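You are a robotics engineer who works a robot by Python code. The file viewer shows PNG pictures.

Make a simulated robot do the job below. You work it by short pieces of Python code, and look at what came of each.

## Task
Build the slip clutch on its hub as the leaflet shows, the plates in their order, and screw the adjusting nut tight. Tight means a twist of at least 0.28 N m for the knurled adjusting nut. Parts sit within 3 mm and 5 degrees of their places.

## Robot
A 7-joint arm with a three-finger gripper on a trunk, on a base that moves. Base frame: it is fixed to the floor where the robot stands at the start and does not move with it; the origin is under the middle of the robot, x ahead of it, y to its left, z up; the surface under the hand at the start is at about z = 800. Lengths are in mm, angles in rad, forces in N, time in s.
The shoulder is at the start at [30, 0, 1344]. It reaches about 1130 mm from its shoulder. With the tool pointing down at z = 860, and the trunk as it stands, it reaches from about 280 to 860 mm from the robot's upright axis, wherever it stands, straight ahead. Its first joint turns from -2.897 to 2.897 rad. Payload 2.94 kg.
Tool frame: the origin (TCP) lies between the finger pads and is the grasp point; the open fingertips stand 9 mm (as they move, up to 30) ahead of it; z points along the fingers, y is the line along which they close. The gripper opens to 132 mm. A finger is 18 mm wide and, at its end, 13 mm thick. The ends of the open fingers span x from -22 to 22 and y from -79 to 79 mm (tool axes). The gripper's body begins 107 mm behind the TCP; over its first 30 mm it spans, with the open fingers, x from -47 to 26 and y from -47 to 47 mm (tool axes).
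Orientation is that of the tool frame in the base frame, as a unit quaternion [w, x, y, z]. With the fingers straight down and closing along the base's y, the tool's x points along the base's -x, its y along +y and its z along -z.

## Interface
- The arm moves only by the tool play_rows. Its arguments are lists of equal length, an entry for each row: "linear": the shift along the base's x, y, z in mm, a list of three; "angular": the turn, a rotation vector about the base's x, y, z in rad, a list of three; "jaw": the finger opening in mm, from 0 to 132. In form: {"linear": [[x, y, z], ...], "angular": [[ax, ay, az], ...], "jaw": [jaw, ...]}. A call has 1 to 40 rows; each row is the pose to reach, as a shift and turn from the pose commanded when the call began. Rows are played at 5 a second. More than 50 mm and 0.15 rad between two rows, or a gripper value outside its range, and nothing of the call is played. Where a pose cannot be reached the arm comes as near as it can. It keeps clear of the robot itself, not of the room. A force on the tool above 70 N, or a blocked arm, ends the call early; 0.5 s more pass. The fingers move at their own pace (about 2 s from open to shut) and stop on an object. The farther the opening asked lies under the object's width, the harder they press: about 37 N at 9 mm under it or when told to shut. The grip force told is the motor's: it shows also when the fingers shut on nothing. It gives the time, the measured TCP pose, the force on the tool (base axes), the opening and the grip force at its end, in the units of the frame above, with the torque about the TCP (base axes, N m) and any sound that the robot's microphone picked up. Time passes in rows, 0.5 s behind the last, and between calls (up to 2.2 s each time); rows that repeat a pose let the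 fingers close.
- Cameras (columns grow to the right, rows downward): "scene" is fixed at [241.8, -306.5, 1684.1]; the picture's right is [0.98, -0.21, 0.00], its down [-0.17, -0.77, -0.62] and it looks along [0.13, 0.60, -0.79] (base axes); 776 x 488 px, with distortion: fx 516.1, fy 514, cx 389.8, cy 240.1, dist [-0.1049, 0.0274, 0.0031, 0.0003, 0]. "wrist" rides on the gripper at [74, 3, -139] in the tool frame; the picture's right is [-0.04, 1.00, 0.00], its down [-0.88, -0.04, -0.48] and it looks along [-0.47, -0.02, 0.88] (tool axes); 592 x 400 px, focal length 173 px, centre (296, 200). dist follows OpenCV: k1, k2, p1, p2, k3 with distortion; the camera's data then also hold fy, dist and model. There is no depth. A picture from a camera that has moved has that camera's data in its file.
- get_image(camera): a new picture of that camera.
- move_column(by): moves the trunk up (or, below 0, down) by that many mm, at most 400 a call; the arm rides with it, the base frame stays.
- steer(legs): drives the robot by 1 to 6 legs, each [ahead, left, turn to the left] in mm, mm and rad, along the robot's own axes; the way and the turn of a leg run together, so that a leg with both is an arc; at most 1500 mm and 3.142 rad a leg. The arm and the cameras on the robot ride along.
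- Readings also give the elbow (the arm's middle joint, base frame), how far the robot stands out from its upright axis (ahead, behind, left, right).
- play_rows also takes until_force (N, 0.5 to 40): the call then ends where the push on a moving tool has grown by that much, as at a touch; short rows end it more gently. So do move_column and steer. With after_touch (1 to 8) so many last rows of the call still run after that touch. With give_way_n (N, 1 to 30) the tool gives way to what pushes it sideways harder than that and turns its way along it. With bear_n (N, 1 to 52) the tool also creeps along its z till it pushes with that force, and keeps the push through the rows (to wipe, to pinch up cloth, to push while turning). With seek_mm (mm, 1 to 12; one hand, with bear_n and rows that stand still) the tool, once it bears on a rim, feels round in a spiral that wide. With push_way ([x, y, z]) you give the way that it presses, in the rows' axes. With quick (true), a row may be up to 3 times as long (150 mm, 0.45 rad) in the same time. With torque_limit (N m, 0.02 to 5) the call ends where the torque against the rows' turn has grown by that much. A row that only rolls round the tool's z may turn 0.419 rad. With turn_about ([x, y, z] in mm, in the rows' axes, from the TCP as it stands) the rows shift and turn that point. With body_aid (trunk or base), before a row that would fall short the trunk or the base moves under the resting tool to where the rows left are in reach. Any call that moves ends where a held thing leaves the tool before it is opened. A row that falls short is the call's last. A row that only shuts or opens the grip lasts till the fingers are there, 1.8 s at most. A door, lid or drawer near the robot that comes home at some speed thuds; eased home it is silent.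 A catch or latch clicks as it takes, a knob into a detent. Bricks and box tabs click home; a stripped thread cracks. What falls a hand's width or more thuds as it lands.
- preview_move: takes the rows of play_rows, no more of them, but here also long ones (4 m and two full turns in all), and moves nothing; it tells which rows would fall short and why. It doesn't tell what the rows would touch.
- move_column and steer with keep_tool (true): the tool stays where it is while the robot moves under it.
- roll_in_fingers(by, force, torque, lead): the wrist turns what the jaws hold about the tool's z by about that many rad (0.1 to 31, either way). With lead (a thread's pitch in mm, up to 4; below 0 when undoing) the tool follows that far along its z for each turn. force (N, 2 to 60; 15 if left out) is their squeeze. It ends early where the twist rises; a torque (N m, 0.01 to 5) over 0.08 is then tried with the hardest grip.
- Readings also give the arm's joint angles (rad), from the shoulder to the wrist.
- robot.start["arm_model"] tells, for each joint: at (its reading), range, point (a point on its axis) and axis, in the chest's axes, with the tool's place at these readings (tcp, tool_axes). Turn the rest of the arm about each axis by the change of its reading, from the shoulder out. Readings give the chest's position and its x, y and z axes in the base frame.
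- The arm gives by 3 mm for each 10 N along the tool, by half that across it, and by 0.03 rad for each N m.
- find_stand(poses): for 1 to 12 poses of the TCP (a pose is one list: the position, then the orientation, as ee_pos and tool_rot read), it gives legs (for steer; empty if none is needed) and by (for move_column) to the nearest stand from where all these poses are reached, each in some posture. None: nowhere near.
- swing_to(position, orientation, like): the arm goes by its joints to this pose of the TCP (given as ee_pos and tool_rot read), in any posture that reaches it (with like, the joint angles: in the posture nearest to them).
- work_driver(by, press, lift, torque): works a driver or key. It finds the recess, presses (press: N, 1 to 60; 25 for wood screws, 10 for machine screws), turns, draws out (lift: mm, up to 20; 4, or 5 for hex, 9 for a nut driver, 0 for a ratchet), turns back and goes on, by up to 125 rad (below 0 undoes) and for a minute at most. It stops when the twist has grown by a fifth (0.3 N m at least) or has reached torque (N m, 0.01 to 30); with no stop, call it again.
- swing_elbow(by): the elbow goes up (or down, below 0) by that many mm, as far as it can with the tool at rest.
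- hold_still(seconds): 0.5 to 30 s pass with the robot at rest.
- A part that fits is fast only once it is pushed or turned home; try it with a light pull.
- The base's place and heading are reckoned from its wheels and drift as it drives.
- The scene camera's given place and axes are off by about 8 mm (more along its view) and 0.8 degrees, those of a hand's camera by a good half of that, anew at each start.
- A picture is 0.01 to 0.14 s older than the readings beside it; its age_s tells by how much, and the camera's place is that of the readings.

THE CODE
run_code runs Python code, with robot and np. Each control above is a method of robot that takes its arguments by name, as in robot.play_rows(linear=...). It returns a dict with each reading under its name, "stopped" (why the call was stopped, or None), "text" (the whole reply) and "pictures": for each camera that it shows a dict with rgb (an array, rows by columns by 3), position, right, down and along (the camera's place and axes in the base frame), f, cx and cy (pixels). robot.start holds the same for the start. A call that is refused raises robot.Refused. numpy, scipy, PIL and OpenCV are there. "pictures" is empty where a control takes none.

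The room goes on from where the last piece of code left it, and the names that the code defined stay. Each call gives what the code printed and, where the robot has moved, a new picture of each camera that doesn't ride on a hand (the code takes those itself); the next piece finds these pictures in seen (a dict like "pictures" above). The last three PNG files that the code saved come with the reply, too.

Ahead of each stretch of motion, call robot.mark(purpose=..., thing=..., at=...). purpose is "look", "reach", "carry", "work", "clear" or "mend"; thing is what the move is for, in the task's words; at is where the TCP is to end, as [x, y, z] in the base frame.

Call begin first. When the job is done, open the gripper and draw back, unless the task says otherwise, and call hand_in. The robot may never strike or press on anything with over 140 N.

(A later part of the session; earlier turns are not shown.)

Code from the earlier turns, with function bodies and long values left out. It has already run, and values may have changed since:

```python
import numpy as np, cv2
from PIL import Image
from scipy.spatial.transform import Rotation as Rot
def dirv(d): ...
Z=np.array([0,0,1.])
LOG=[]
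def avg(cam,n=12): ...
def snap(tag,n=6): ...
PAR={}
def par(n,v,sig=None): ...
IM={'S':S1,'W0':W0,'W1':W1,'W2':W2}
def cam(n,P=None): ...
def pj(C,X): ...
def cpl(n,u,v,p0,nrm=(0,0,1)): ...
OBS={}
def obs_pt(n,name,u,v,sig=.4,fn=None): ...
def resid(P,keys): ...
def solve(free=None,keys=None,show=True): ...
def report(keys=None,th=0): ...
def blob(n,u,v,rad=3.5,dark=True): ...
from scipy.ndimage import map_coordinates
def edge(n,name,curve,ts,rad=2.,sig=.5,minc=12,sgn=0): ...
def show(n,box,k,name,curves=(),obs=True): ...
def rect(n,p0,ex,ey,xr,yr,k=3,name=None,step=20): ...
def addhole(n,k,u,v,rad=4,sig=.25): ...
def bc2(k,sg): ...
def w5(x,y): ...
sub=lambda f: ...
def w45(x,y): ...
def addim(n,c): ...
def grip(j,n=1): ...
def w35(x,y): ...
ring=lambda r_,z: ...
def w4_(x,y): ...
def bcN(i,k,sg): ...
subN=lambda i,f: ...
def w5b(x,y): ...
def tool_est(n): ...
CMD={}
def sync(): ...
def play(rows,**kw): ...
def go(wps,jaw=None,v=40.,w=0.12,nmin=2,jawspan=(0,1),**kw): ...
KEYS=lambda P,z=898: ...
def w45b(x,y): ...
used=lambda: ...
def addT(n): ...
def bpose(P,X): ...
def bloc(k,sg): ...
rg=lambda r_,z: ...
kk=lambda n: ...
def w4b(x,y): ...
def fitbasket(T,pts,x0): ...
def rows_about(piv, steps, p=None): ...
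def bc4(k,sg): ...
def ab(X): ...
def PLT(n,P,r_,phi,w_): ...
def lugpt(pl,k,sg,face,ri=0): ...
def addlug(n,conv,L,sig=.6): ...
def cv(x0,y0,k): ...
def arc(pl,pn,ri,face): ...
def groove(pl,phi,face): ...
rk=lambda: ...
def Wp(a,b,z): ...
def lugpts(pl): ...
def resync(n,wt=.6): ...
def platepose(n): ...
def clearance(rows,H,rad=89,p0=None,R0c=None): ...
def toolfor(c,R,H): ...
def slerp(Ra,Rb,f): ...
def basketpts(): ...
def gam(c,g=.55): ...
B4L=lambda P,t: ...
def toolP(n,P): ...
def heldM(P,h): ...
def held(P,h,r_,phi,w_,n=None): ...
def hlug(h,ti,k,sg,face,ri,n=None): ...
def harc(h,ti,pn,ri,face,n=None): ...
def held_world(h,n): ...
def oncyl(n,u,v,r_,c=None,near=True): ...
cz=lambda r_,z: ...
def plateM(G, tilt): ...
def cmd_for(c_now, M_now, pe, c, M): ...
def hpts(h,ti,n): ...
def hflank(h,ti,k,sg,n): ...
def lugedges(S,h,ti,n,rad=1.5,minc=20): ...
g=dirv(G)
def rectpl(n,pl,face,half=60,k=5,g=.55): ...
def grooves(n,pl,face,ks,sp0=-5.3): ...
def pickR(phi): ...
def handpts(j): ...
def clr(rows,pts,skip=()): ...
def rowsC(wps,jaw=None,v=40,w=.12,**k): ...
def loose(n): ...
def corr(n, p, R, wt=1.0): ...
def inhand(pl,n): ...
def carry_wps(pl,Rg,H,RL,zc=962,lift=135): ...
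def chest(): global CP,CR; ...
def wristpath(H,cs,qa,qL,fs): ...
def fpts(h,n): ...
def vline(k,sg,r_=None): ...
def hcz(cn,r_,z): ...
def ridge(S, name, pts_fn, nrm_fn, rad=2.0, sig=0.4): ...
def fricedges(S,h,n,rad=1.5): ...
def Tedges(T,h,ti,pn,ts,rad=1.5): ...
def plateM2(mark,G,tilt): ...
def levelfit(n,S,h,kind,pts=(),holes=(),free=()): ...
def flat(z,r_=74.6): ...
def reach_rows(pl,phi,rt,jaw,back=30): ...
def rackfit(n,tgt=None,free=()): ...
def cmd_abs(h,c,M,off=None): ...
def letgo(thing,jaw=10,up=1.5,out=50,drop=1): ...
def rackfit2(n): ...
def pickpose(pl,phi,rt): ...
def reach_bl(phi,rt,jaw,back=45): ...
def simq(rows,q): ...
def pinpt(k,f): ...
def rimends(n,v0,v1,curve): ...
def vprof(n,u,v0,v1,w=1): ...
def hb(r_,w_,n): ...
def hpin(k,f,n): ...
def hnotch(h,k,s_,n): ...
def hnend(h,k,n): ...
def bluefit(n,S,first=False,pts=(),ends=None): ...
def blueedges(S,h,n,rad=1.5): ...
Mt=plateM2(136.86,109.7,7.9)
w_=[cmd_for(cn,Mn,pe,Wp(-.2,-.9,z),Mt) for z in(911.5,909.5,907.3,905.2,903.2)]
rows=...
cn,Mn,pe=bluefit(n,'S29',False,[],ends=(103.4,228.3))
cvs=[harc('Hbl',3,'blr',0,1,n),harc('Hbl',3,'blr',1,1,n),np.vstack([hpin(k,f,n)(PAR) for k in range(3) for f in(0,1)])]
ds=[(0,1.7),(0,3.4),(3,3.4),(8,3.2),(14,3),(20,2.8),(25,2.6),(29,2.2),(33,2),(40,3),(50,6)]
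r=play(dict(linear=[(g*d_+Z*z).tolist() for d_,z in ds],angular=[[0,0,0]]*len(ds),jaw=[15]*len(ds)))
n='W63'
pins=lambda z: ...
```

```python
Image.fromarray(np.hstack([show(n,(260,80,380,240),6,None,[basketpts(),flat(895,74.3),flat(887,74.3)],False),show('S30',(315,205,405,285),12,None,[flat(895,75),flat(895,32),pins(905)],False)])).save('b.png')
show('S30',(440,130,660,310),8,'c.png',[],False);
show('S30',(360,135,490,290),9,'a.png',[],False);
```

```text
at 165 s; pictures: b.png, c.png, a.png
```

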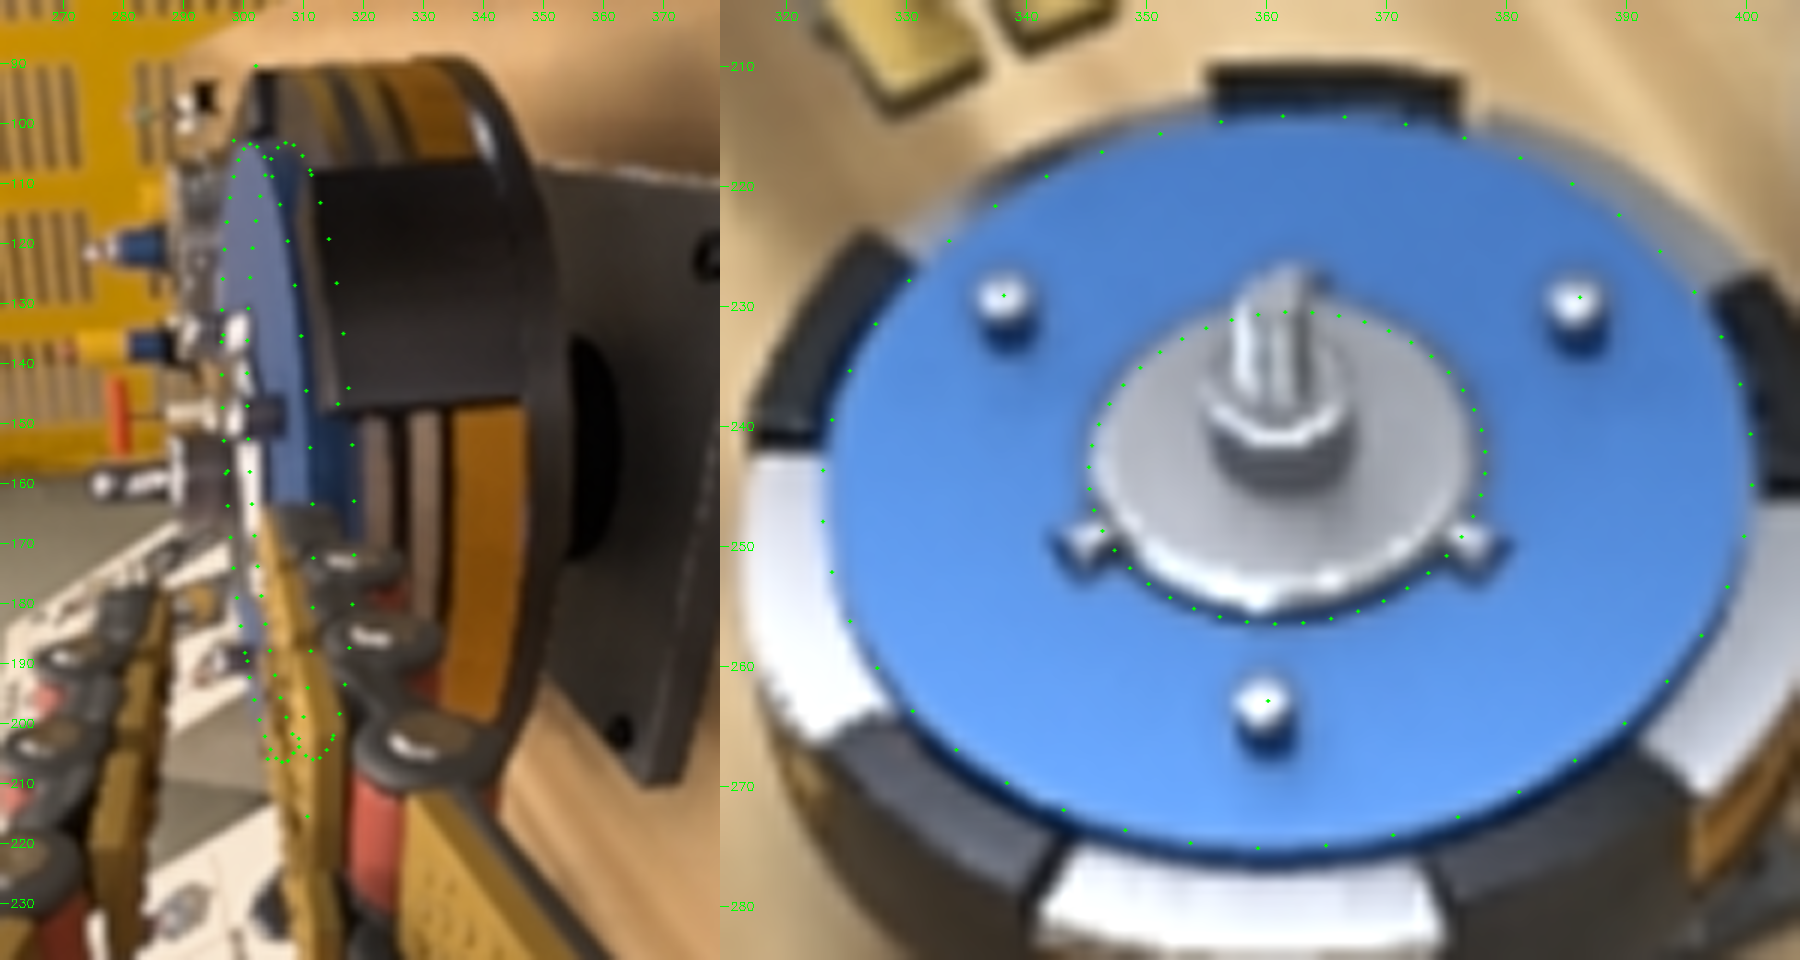

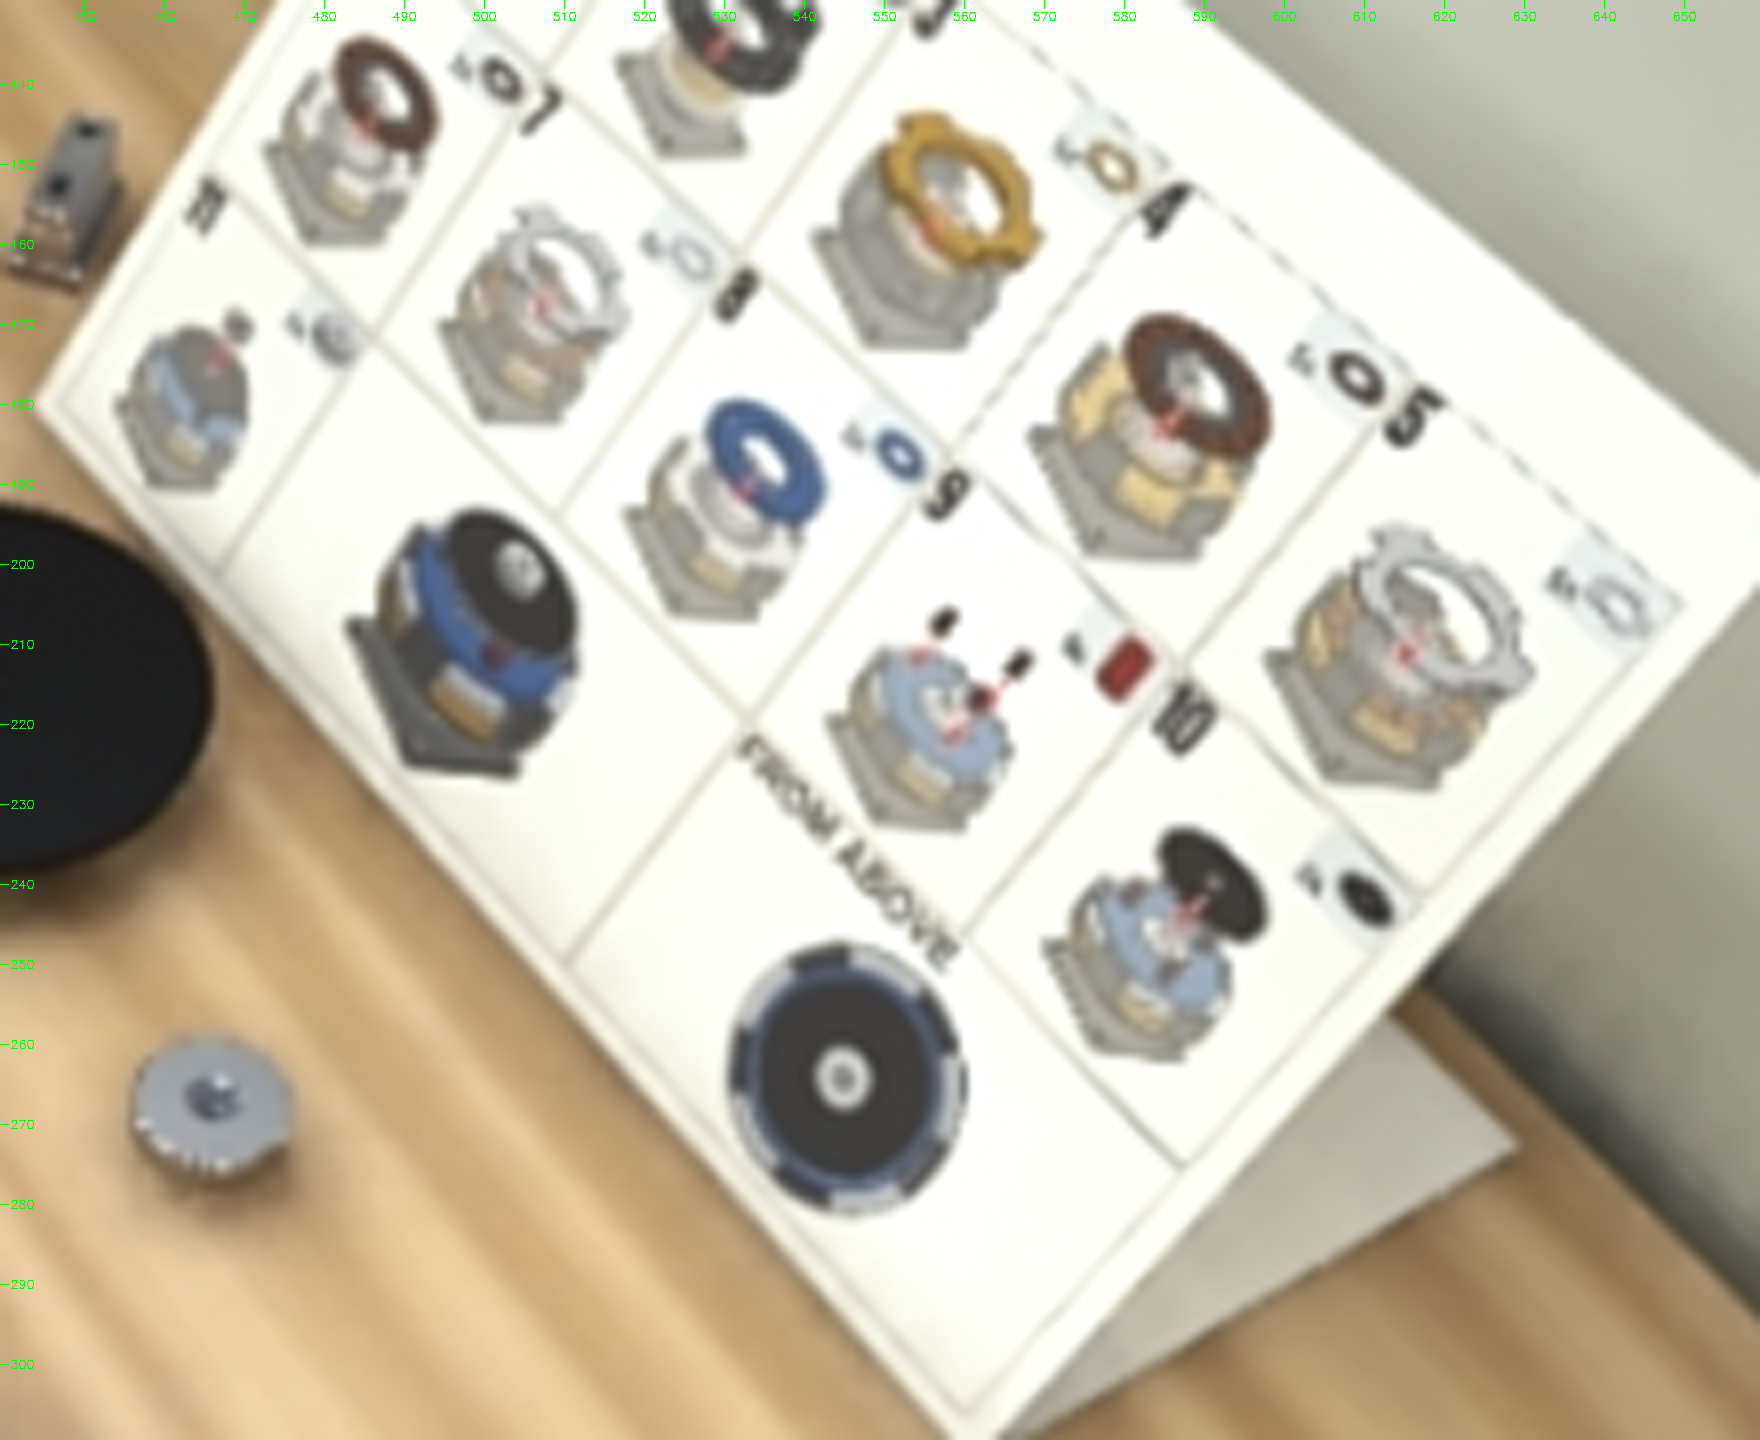

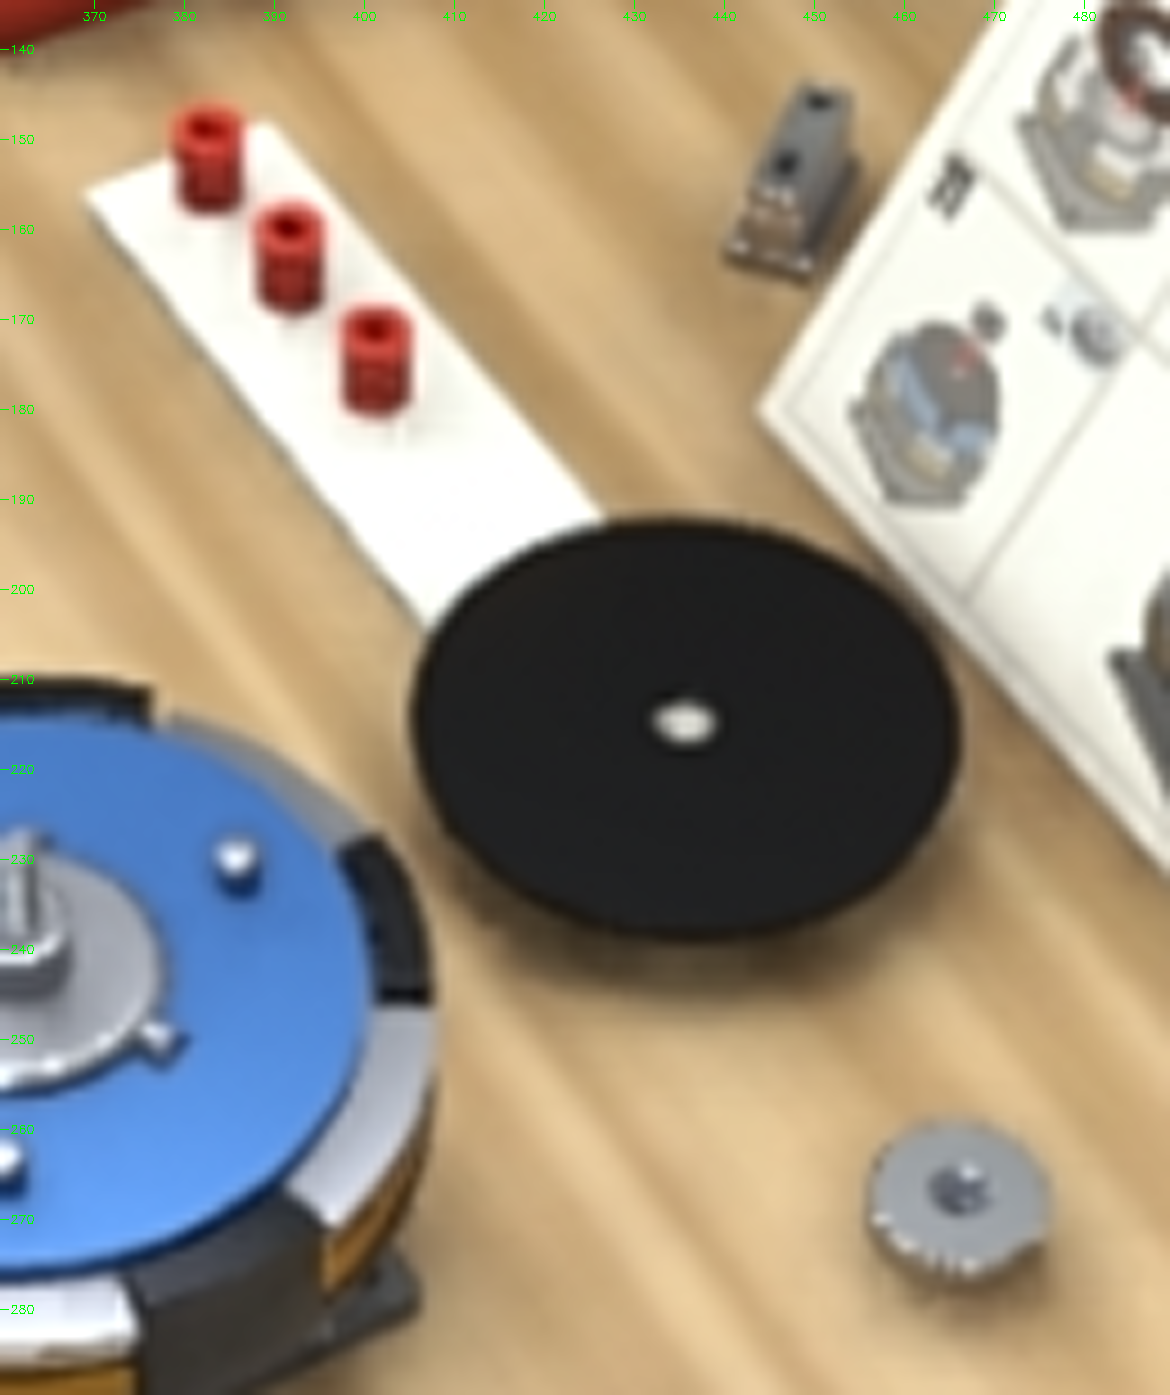

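```python
sp_px=[(382.5,148.8),(391.6,159.8),(401.2,171.2)]
SP0=[cpl('S30',u,v,832) for u,v in sp_px];print(np.round(SP0,1),ab(np.array(SP0)))
cand=[]
for n in IM:
    if n[0]=='W':
        C=cam(n);X=np.array(SP0);d=(X-C['p'])@C['R'][:,2];uv=pj(C,X)
        if d.min()>10 and uv[2,0]>5 and uv[2,0]<587 and uv[2,1]>5 and uv[2,1]<295: cand.append(n);print(n,np.round(d),np.round(uv).tolist())
```

```text
[[428.2 621.3 832. ]
 [441.3 577.6 832. ]
 [454.7 534.1 832. ]] [[199.8 281.9 832. ]
 [199.6 236.3 832. ]
 [199.8 190.8 832. ]]
W0 [381. 388. 396.] [[610.0, 74.0], [585.0, 82.0], [561.0, 90.0]]
W1 [475. 481. 489.] [[458.0, 161.0], [440.0, 166.0], [422.0, 172.0]]
W2 [388. 395. 402.] [[425.0, 181.0], [403.0, 187.0], [383.0, 193.0]]
W3 [292. 301. 309.] [[308.0, 250.0], [284.0, 258.0], [261.0, 265.0]]
W4 [267. 275. 282.] [[248.0, 270.0], [222.0, 277.0], [198.0, 284.0]]
W6 [326. 335. 343.] [[297.0, 230.0], [275.0, 239.0], [255.0, 247.0]]
W7 [326. 335. 343.] [[297.0, 230.0], [275.0, 239.0], [255.0, 247.0]]
W8 [235. 246. 257.] [[282.0, 280.0], [254.0, 288.0], [228.0, 295.0]]
W9 [260. 254. 248.] [[278.0, 272.0], [247.0, 269.0], [215.0, 266.0]]
W10 [226. 222. 218.] [[277.0, 294.0], [241.0, 290.0], [205.0, 286.0]]
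W11 [227. 223. 219.] [[277.0, 293.0], [242.0, 289.0], [206.0, 285.0]]
W12 [231. 227. 223.] [[278.0, 291.0], [244.0, 286.0], [208.0, 282.0]]
W13 [389. 390. 391.] [[424.0, 237.0], [404.0, 238.0], [383.0, 239.0]]
W14 [315. 316. 316.] [[454.0, 270.0], [429.0, 271.0], [404.0, 272.0]]
W15 [306. 307. 308.] [[459.0, 272.0], [433.0, 273.0], [407.0, 274.0]]
W16 [308. 309. 310.] [[458.0, 272.0], [432.0, 273.0], [406.0, 274.0]]
W17 [329. 329. 330.] [[446.0, 260.0], [422.0, 261.0], [398.0, 262.0]]
W18 [404. 405. 406.] [[513.0, 221.0], [494.0, 222.0], [474.0, 223.0]]
W19 [362. 363. 364.] [[537.0, 235.0], [514.0, 235.0], [492.0, 236.0]]
W20 [362. 362. 363.] [[537.0, 233.0], [515.0, 234.0], [493.0, 235.0]]
W21 [273. 296. 320.] [[610.0, 283.0], [564.0, 269.0], [524.0, 258.0]]
W27 [434. 435. 436.] [[470.0, 193.0], [451.0, 194.0], [433.0, 195.0]]
W28 [407. 408. 409.] [[479.0, 199.0], [460.0, 200.0], [440.0, 201.0]]
W29 [407. 408. 409.] [[480.0, 200.0], [460.0, 201.0], [441.0, 201.0]]
W34 [400. 401. 402.] [[530.0, 220.0], [510.0, 221.0], [490.0, 221.0]]
W35 [378. 379. 380.] [[543.0, 229.0], [521.0, 230.0], [500.0, 230.0]]
W36 [378. 378. 379.] [[543.0, 228.0], [521.0, 228.0], [500.0, 229.0]]
W42 [436. 436. 437.] [[482.0, 194.0], [464.0, 195.0], [445.0, 196.0]]
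W43 [406. 406. 407.] [[495.0, 200.0], [475.0, 200.0], [456.0, 201.0]]
W44 [406. 407. 408.] [[495.0, 200.0], [475.0, 200.0], [456.0, 201.0]]
W48 [403. 404. 404.] [[543.0, 219.0], [523.0, 219.0], [503.0, 220.0]]
W49 [379. 379. 380.] [[558.0, 226.0], [537.0, 227.0], [516.0, 228.0]]
W50 [375. 376. 377.] [[561.0, 226.0], [539.0, 227.0], [518.0, 228.0]]
at 165 s; pictures: none, as the robot has not moved
```

```python
def spc(k,top): return lambda P,t:np.stack([P['sp%d'%k][0]+P['spd'][0]*np.cos(np.radians(t)),P['sp%d'%k][1]+P['spd'][0]*np.sin(np.radians(t)),np.full(len(t),P['spd'][1] if top else P['spd'][2])],1)
for k in range(3): par('sp%d'%k,SP0[k][:2],[10,10])
par('spd',[9.5,832,810],[2,8,8])
def spview(ns,k=8,w=40,h=22,ctr=None):
    ims=[]
    for n in ns:
        u,v=pj(cam(n),np.r_[PAR['sp1'],825] if ctr is None else ctr)[0];u=int(np.clip(u,w,IM[n]['rgb'].shape[1]-w));v=int(v)
        im=show(n,(u-w,v-h,u+w,v+h),k,None,[np.vstack([spc(j,t)(PAR,np.arange(0,360,30.)) for j in range(3) for t in(0,1)])],False);cv2.putText(im,n,(30,50),0,.8,(0,0,255),2);ims.append(im)
    return ims
ims=spview(['W3','W9','W6','W13','W2','W14','W28','S30'],9,50,24)
Image.fromarray(np.vstack([np.hstack(ims[i:i+2]) for i in(0,2,4,6)])).save('a.png')
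```

```text
at 165 s; pictures: a.png
```

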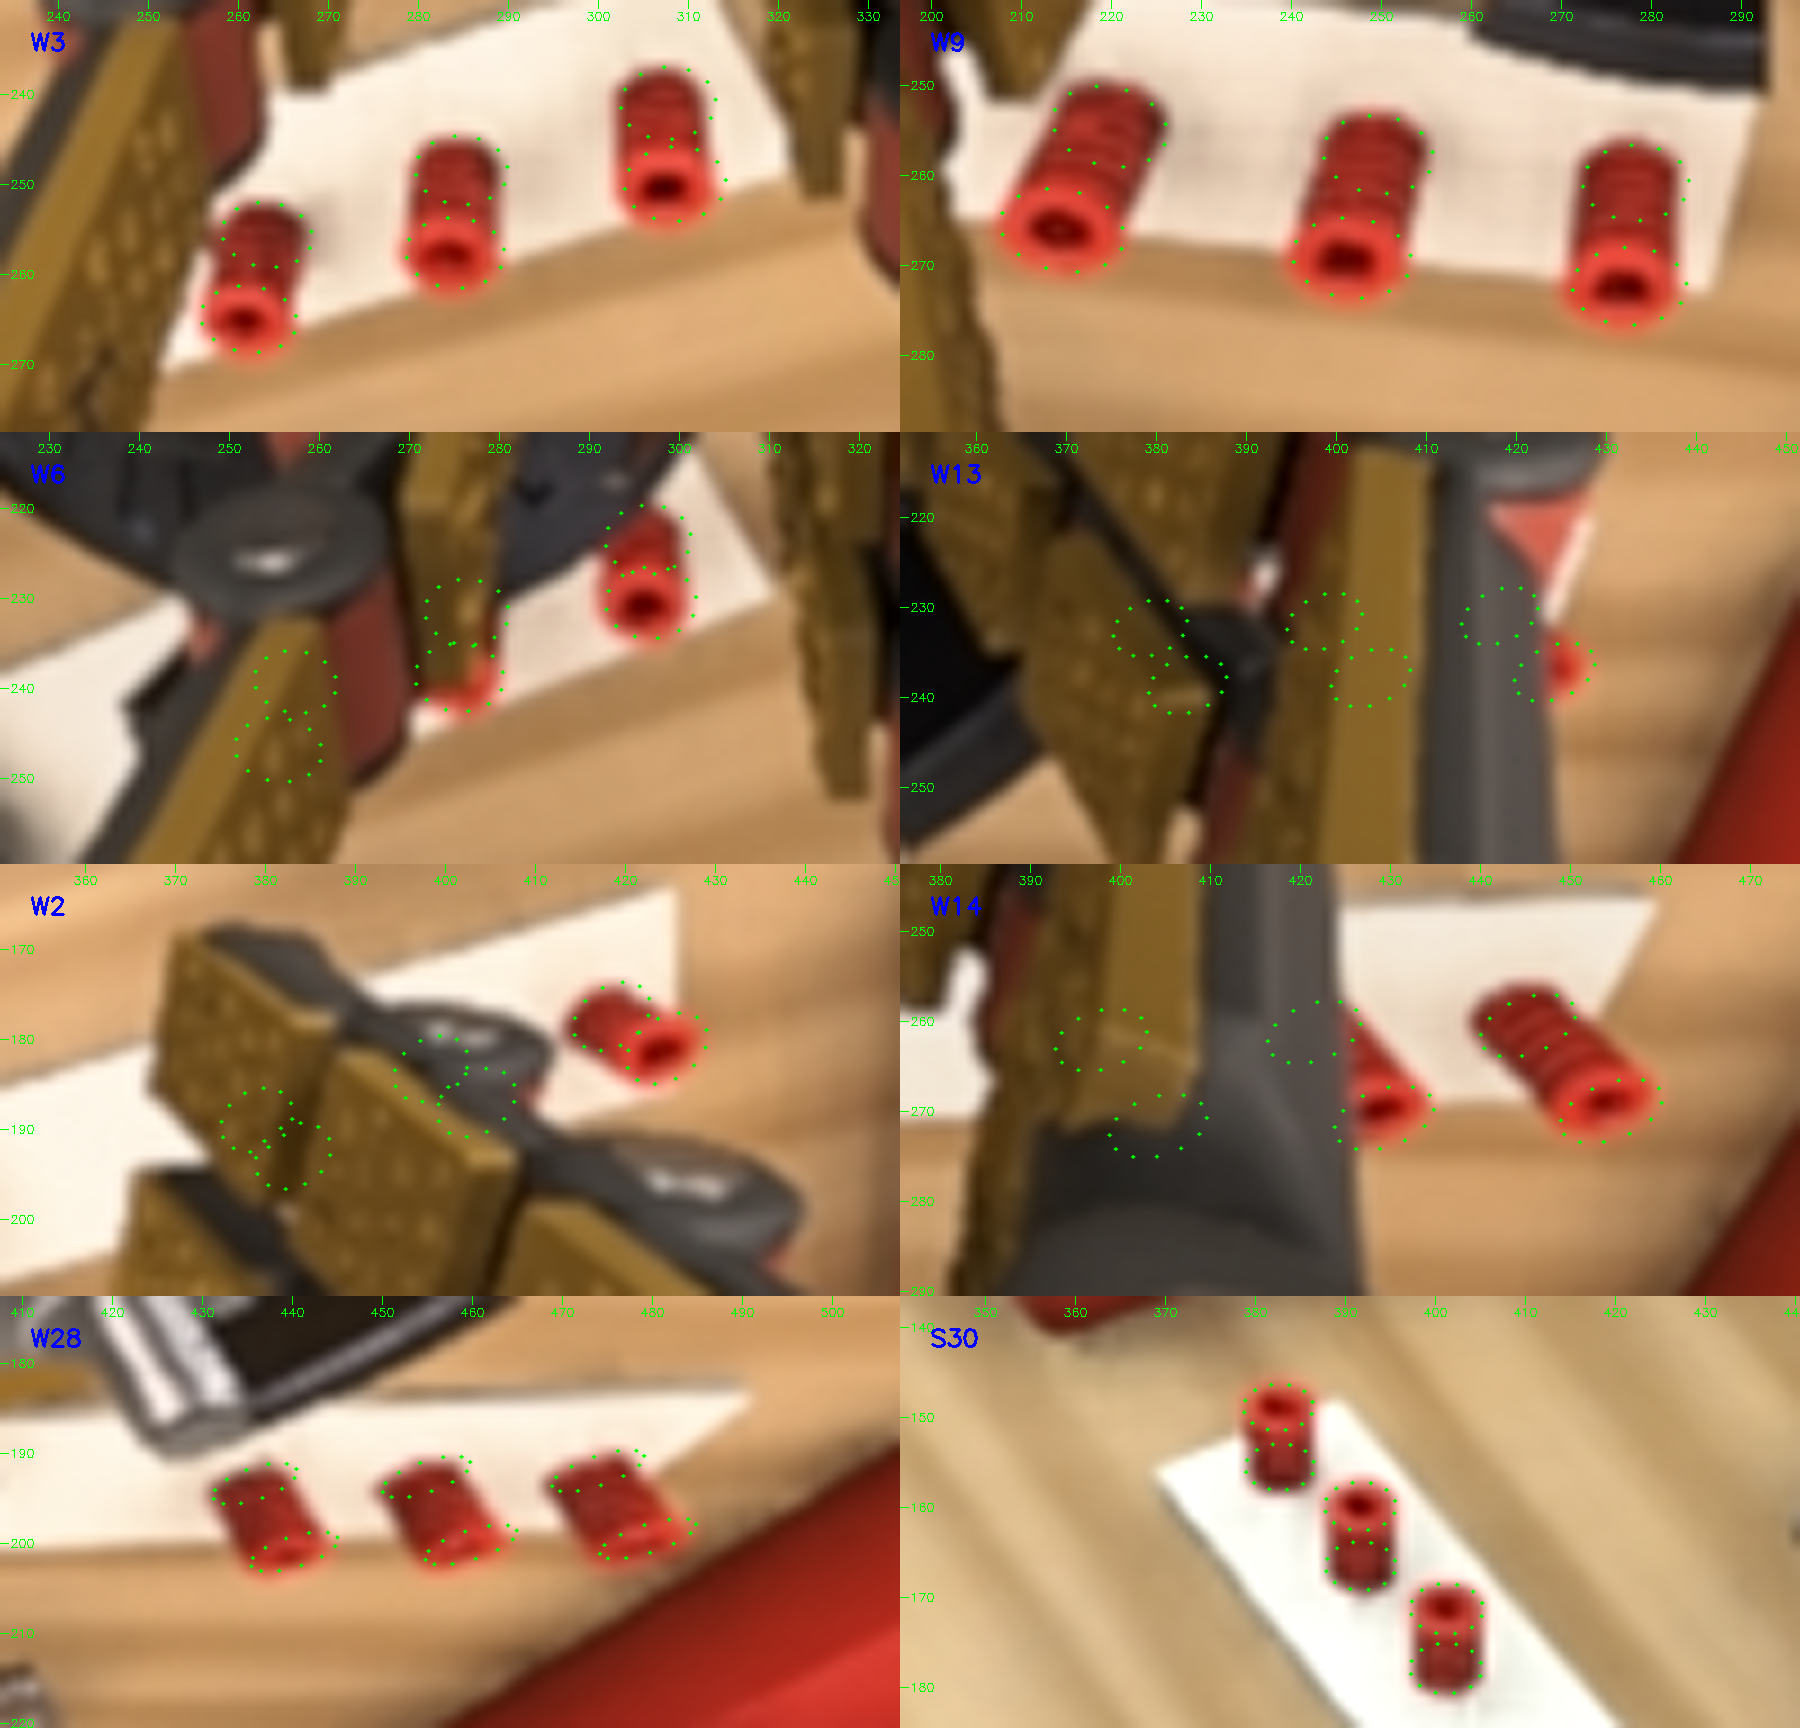

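```python
def sptop(k): return lambda P:np.r_[P['sp%d'%k],P['spd'][1]][None]
def spobs(n,ks=(0,1,2),rad=3):
    for k in ks:
        u,v=pj(cam(n),sptop(k)(PAR))[0]
        old=IM[n]['rgb'];IM[n]['rgb']=np.repeat(old[...,:1],3,2);b=blob(n,u,v,rad);IM[n]['rgb']=old
        obs_pt(n,'sp%d'%k,b[1],b[2],.4,sptop(k))
spobs('W3',rad=3.5);spobs('W9',rad=4);spobs('S30',rad=2.6);spobs('W2',[0],3);spobs('W14',[0],3.5);spobs('W6',[0],3);spobs('W1',rad=2.5)
ks=[k for k in OBS if k[1][:2]=='sp' and k[1][2:].isdigit()]
solve(free=['sp0','sp1','sp2','spd'],keys=ks);report(ks);print(ab(np.array([sptop(k)(PAR)[0] for k in range(3)])))
par('cap',[*PAR['caph'][:2],66,825,4],[5,5,3,5,3])
def capc(top): return lambda P,t:np.stack([P['cap'][0]+P['cap'][2]*np.cos(np.radians(t)),P['cap'][1]+P['cap'][2]*np.sin(np.radians(t)),np.full(len(t),P['cap'][3]-(0 if top else P['cap'][4]))],1)
for n in IM:
    if n[0]=='W':
        C=cam(n);X=PAR['caph'];d=(X-C['p'])@C['R'][:,2];uv=pj(C,X)[0]
        if d>10 and 5<uv[0]<587 and 5<uv[1]<295: print(n,round(d),np.round(uv),round(C['p'][2]),end='; ')
```

```text
sp0 [428.29, 619.64] +- [0.43, 0.38]
sp1 [441.17, 576.77] +- [0.54, 0.41]
sp2 [454.43, 533.47] +- [0.56, 0.41]
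spd [9.5, 832.69, 810.0] +- [2.0, 0.35, 8.0]
[(('W3', 'sp0'), 2, 0.22), (('W3', 'sp1'), 2, 0.04), (('W3', 'sp2'), 2, 0.1), (('W9', 'sp0'), 2, 0.26), (('W9', 'sp1'), 2, 0.08), (('W9', 'sp2'), 2, 0.22), (('S30', 'sp0'), 2, 0.31), (('S30', 'sp1'), 2, 0.07), (('S30', 'sp2'), 2, 0.13), (('W2', 'sp0'), 2, 0.22), (('W14', 'sp0'), 2, 0.82), (('W6', 'sp0'), 2, 0.05), (('W1', 'sp0'), 2, 0.31), (('W1', 'sp1'), 2, 0.16), (('W1', 'sp2'), 2, 0.32)]
[[199.4 280.3 832.7]
 [199.3 235.6 832.7]
 [199.4 190.3 832.7]]
W0 425 [485. 114.] 1299; W1 517 [368. 187.] 1298; W2 431 [320. 209.] 1192; W3 344 [195. 283.] 1048; W6 377 [196. 268.] 1090; W7 377 [196. 268.] 1090; W9 235 [100. 251.] 1010; W10 209 [ 78. 266.] 970; W11 211 [ 81. 265.] 972; W12 215 [ 85. 263.] 977; W13 399 [316. 239.] 1132; W14 324 [321. 271.] 1045; W15 316 [322. 273.] 1037; W16 318 [321. 273.] 1036; W17 338 [318. 261.] 1036; W18 414 [407. 223.] 1161; W19 371 [418. 236.] 1114; W20 372 [418. 235.] 1114; W21 401 [426. 227.] 1253; W22 301 [382. 280.] 969; W23 301 [349. 282.] 914; W24 303 [333. 283.] 899; W25 302 [332. 282.] 898; W26 356 [326. 256.] 903; W27 443 [372. 195.] 1078; W28 415 [375. 201.] 1049; W29 415 [376. 201.] 1049; W30 307 [377. 276.] 967; W31 301 [350. 281.] 916; W32 307 [336. 280.] 898; W33 351 [332. 258.] 902; W34 411 [422. 222.] 1161; W35 388 [428. 231.] 1132; W36 388 [428. 230.] 1133; W37 322 [345. 271.] 916; W38 321 [337. 273.] 905; W39 318 [339. 275.] 908; W40 317 [335. 275.] 900; W41 360 [332. 254.] 908; W42 443 [384. 196.] 1077; W43 413 [390. 201.] 1047; W44 413 [390. 201.] 1048; W45 304 [353. 279.] 924; W46 303 [342. 282.] 907; W47 343 [338. 261.] 914; W48 412 [436. 221.] 1160; W49 387 [444. 229.] 1131; W50 386 [445. 229.] 1131; W51 318 [348. 273.] 922; W52 317 [341. 274.] 909; W53 323 [337. 270.] 903; W54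 340 [334. 263.] 902; W55 335 [340. 265.] 914; W56 331 [341. 266.] 914; W57 315 [499. 260.] 1143; W58 279 [524. 281.] 1105; W59 278 [525. 282.] 1104; W60 300 [356. 282.] 939; W61 294 [355. 285.] 933; W62 295 [348. 285.] 925; W63 341 [341. 261.] 933;
at 165 s; pictures: none, as the robot has not moved
```

```python
def capview(ns,k=7,w=64,h=42):
    ims=[]
    for n in ns:
        u,v=pj(cam(n),PAR['caph'])[0];u=int(np.clip(u,w,IM[n]['rgb'].shape[1]-w));v=int(v)
        old=IM[n]['rgb'];IM[n]['rgb']=(255*(old/255.)**.7).astype(np.uint8)
        im=show(n,(u-w,v-h,u+w,v+h),k,None,[capc(1)(PAR,np.arange(0,360,15.))],False);IM[n]['rgb']=old;cv2.putText(im,n,(30,50),0,.8,(0,0,255),2);ims.append(im)
    return ims
ims=capview(['W57','W58','W9','W28','W60','W41'])
Image.fromarray(np.vstack([np.hstack(ims[i:i+2]) for i in(0,2,4)])).save('a.png')
```

```text
at 165 s; pictures: a.png
```

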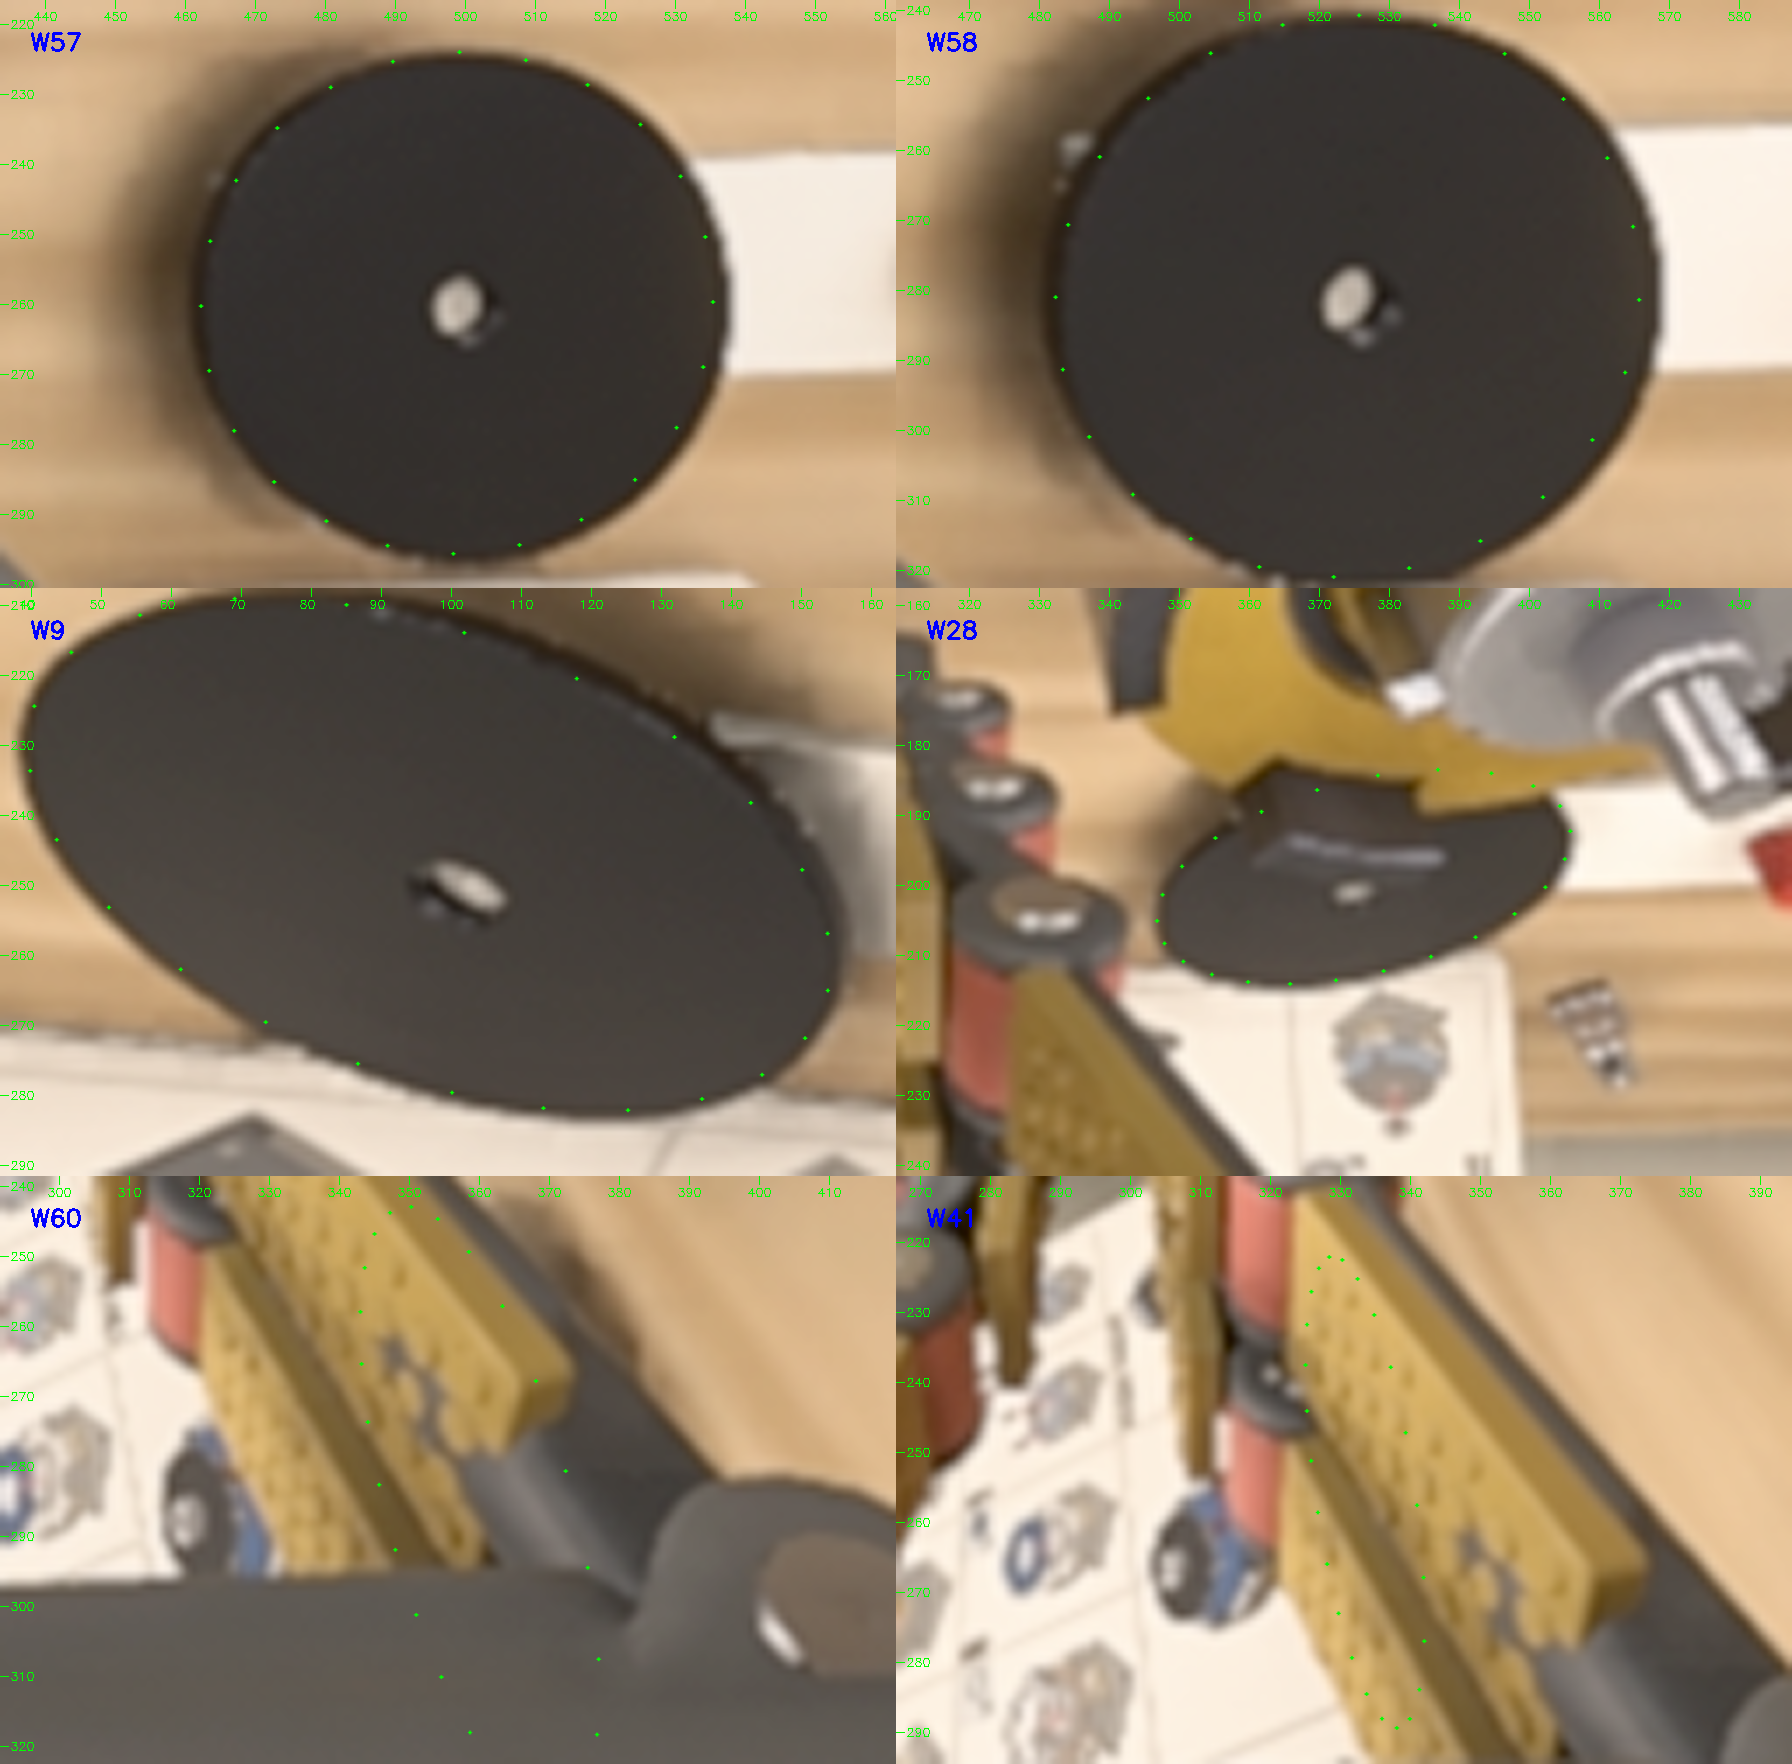

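```python
def capedges(n,rad=2.5,tl=None):
    C=cam(n);t=np.arange(0,360,8.) if tl is None else np.array(tl,float);X=capc(1)(PAR,t);face=(np.stack([np.cos(np.radians(t)),np.sin(np.radians(t))],1)*(C['p'][:2]-X[:,:2])).sum(1)>0
    for nm,top,tt in[('capT',1,t[~face]),('capB',0,t[face])]:
        if len(tt)<2: continue
        # keep only where the inside is black and the outside is bright
        cc=np.r_[PAR['cap'][:2],PAR['cap'][3]];p=pj(C,capc(top)(PAR,tt));c0=pj(C,cc)[0];dn=(p-c0)/np.linalg.norm(p-c0,axis=1)[:,None];gimg=IM[n]['rgb'].astype(float).mean(2)
        smp=lambda q:map_coordinates(gimg,[q[:,1],q[:,0]],order=1)
        ok=(smp(p-4*dn)<45)&(smp(p+4*dn)>75)
        if ok.sum()>=2: edge(n,nm,capc(top),tt[ok],rad=rad,minc=10)
PAR['cap'][2]=67.5
NS=['W57','W58','W9','W10','W3','W2','W18','W28','W34','W48','S30']
for it in range(3):
    for n in NS: capedges(n,2.5 if it==0 else 1.5)
    ks=[k for k in OBS if k[1] in('capT','capB')]
    solve(free=['cap'],keys=ks,show=it==2)
report(ks);print(ab(np.r_[PAR['cap'][:2],PAR['cap'][3]]))
for k,e in zip(ks,resid(PAR,ks)): print(k,round(float(np.mean(e))*.5,2),end='; ')
ims=capview(['W57','W58','W9','W3','W2','S30'])
Image.fromarray(np.vstack([np.hstack(ims[i:i+2]) for i in(0,2,4)])).save('a.png')
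```

```text
cap [498.57, 390.2, 66.72, 827.17, 5.39] +- [0.09, 0.09, 0.12, 0.14, 0.37]
[(('W57', 'capT'), 25, 0.22), (('W57', 'capB'), 6, 0.23), (('W58', 'capT'), 24, 0.37), (('W58', 'capB'), 6, 0.17), (('W9', 'capT'), 24, 0.49), (('W9', 'capB'), 10, 0.6), (('W10', 'capB'), 6, 0.35), (('W3', 'capT'), 16, 0.34), (('W3', 'capB'), 6, 0.26), (('W2', 'capT'), 26, 0.25), (('W2', 'capB'), 19, 0.2), (('W18', 'capT'), 25, 0.34), (('W18', 'capB'), 10, 0.27), (('W28', 'capT'), 12, 0.35), (('W28', 'capB'), 8, 0.41), (('W34', 'capT'), 25, 0.35), (('W34', 'capB'), 8, 0.16), (('W48', 'capT'), 23, 0.17), (('W48', 'capB'), 10, 0.25), (('S30', 'capT'), 23, 0.31), (('S30', 'capB'), 12, 0.18)]
[[200.1  40.4 827.2]]
('W57', 'capT') 0.14; ('W57', 'capB') -0.2; ('W58', 'capT') 0.3; ('W58', 'capB') -0.13; ('W9', 'capT') -0.3; ('W9', 'capB') 0.17; ('W10', 'capB') 0.25; ('W3', 'capT') 0.32; ('W3', 'capB') -0.22; ('W2', 'capT') -0.01; ('W2', 'capB') -0.1; ('W18', 'capT') -0.29; ('W18', 'capB') -0.11; ('W28', 'capT') 0.01; ('W28', 'capB') -0.15; ('W34', 'capT') -0.25; ('W34', 'capB') -0.07; ('W48', 'capT') -0.04; ('W48', 'capB') -0.19; ('S30', 'capT') 0.3; ('S30', 'capB') -0.02;
at 165 s; pictures: a.png
```

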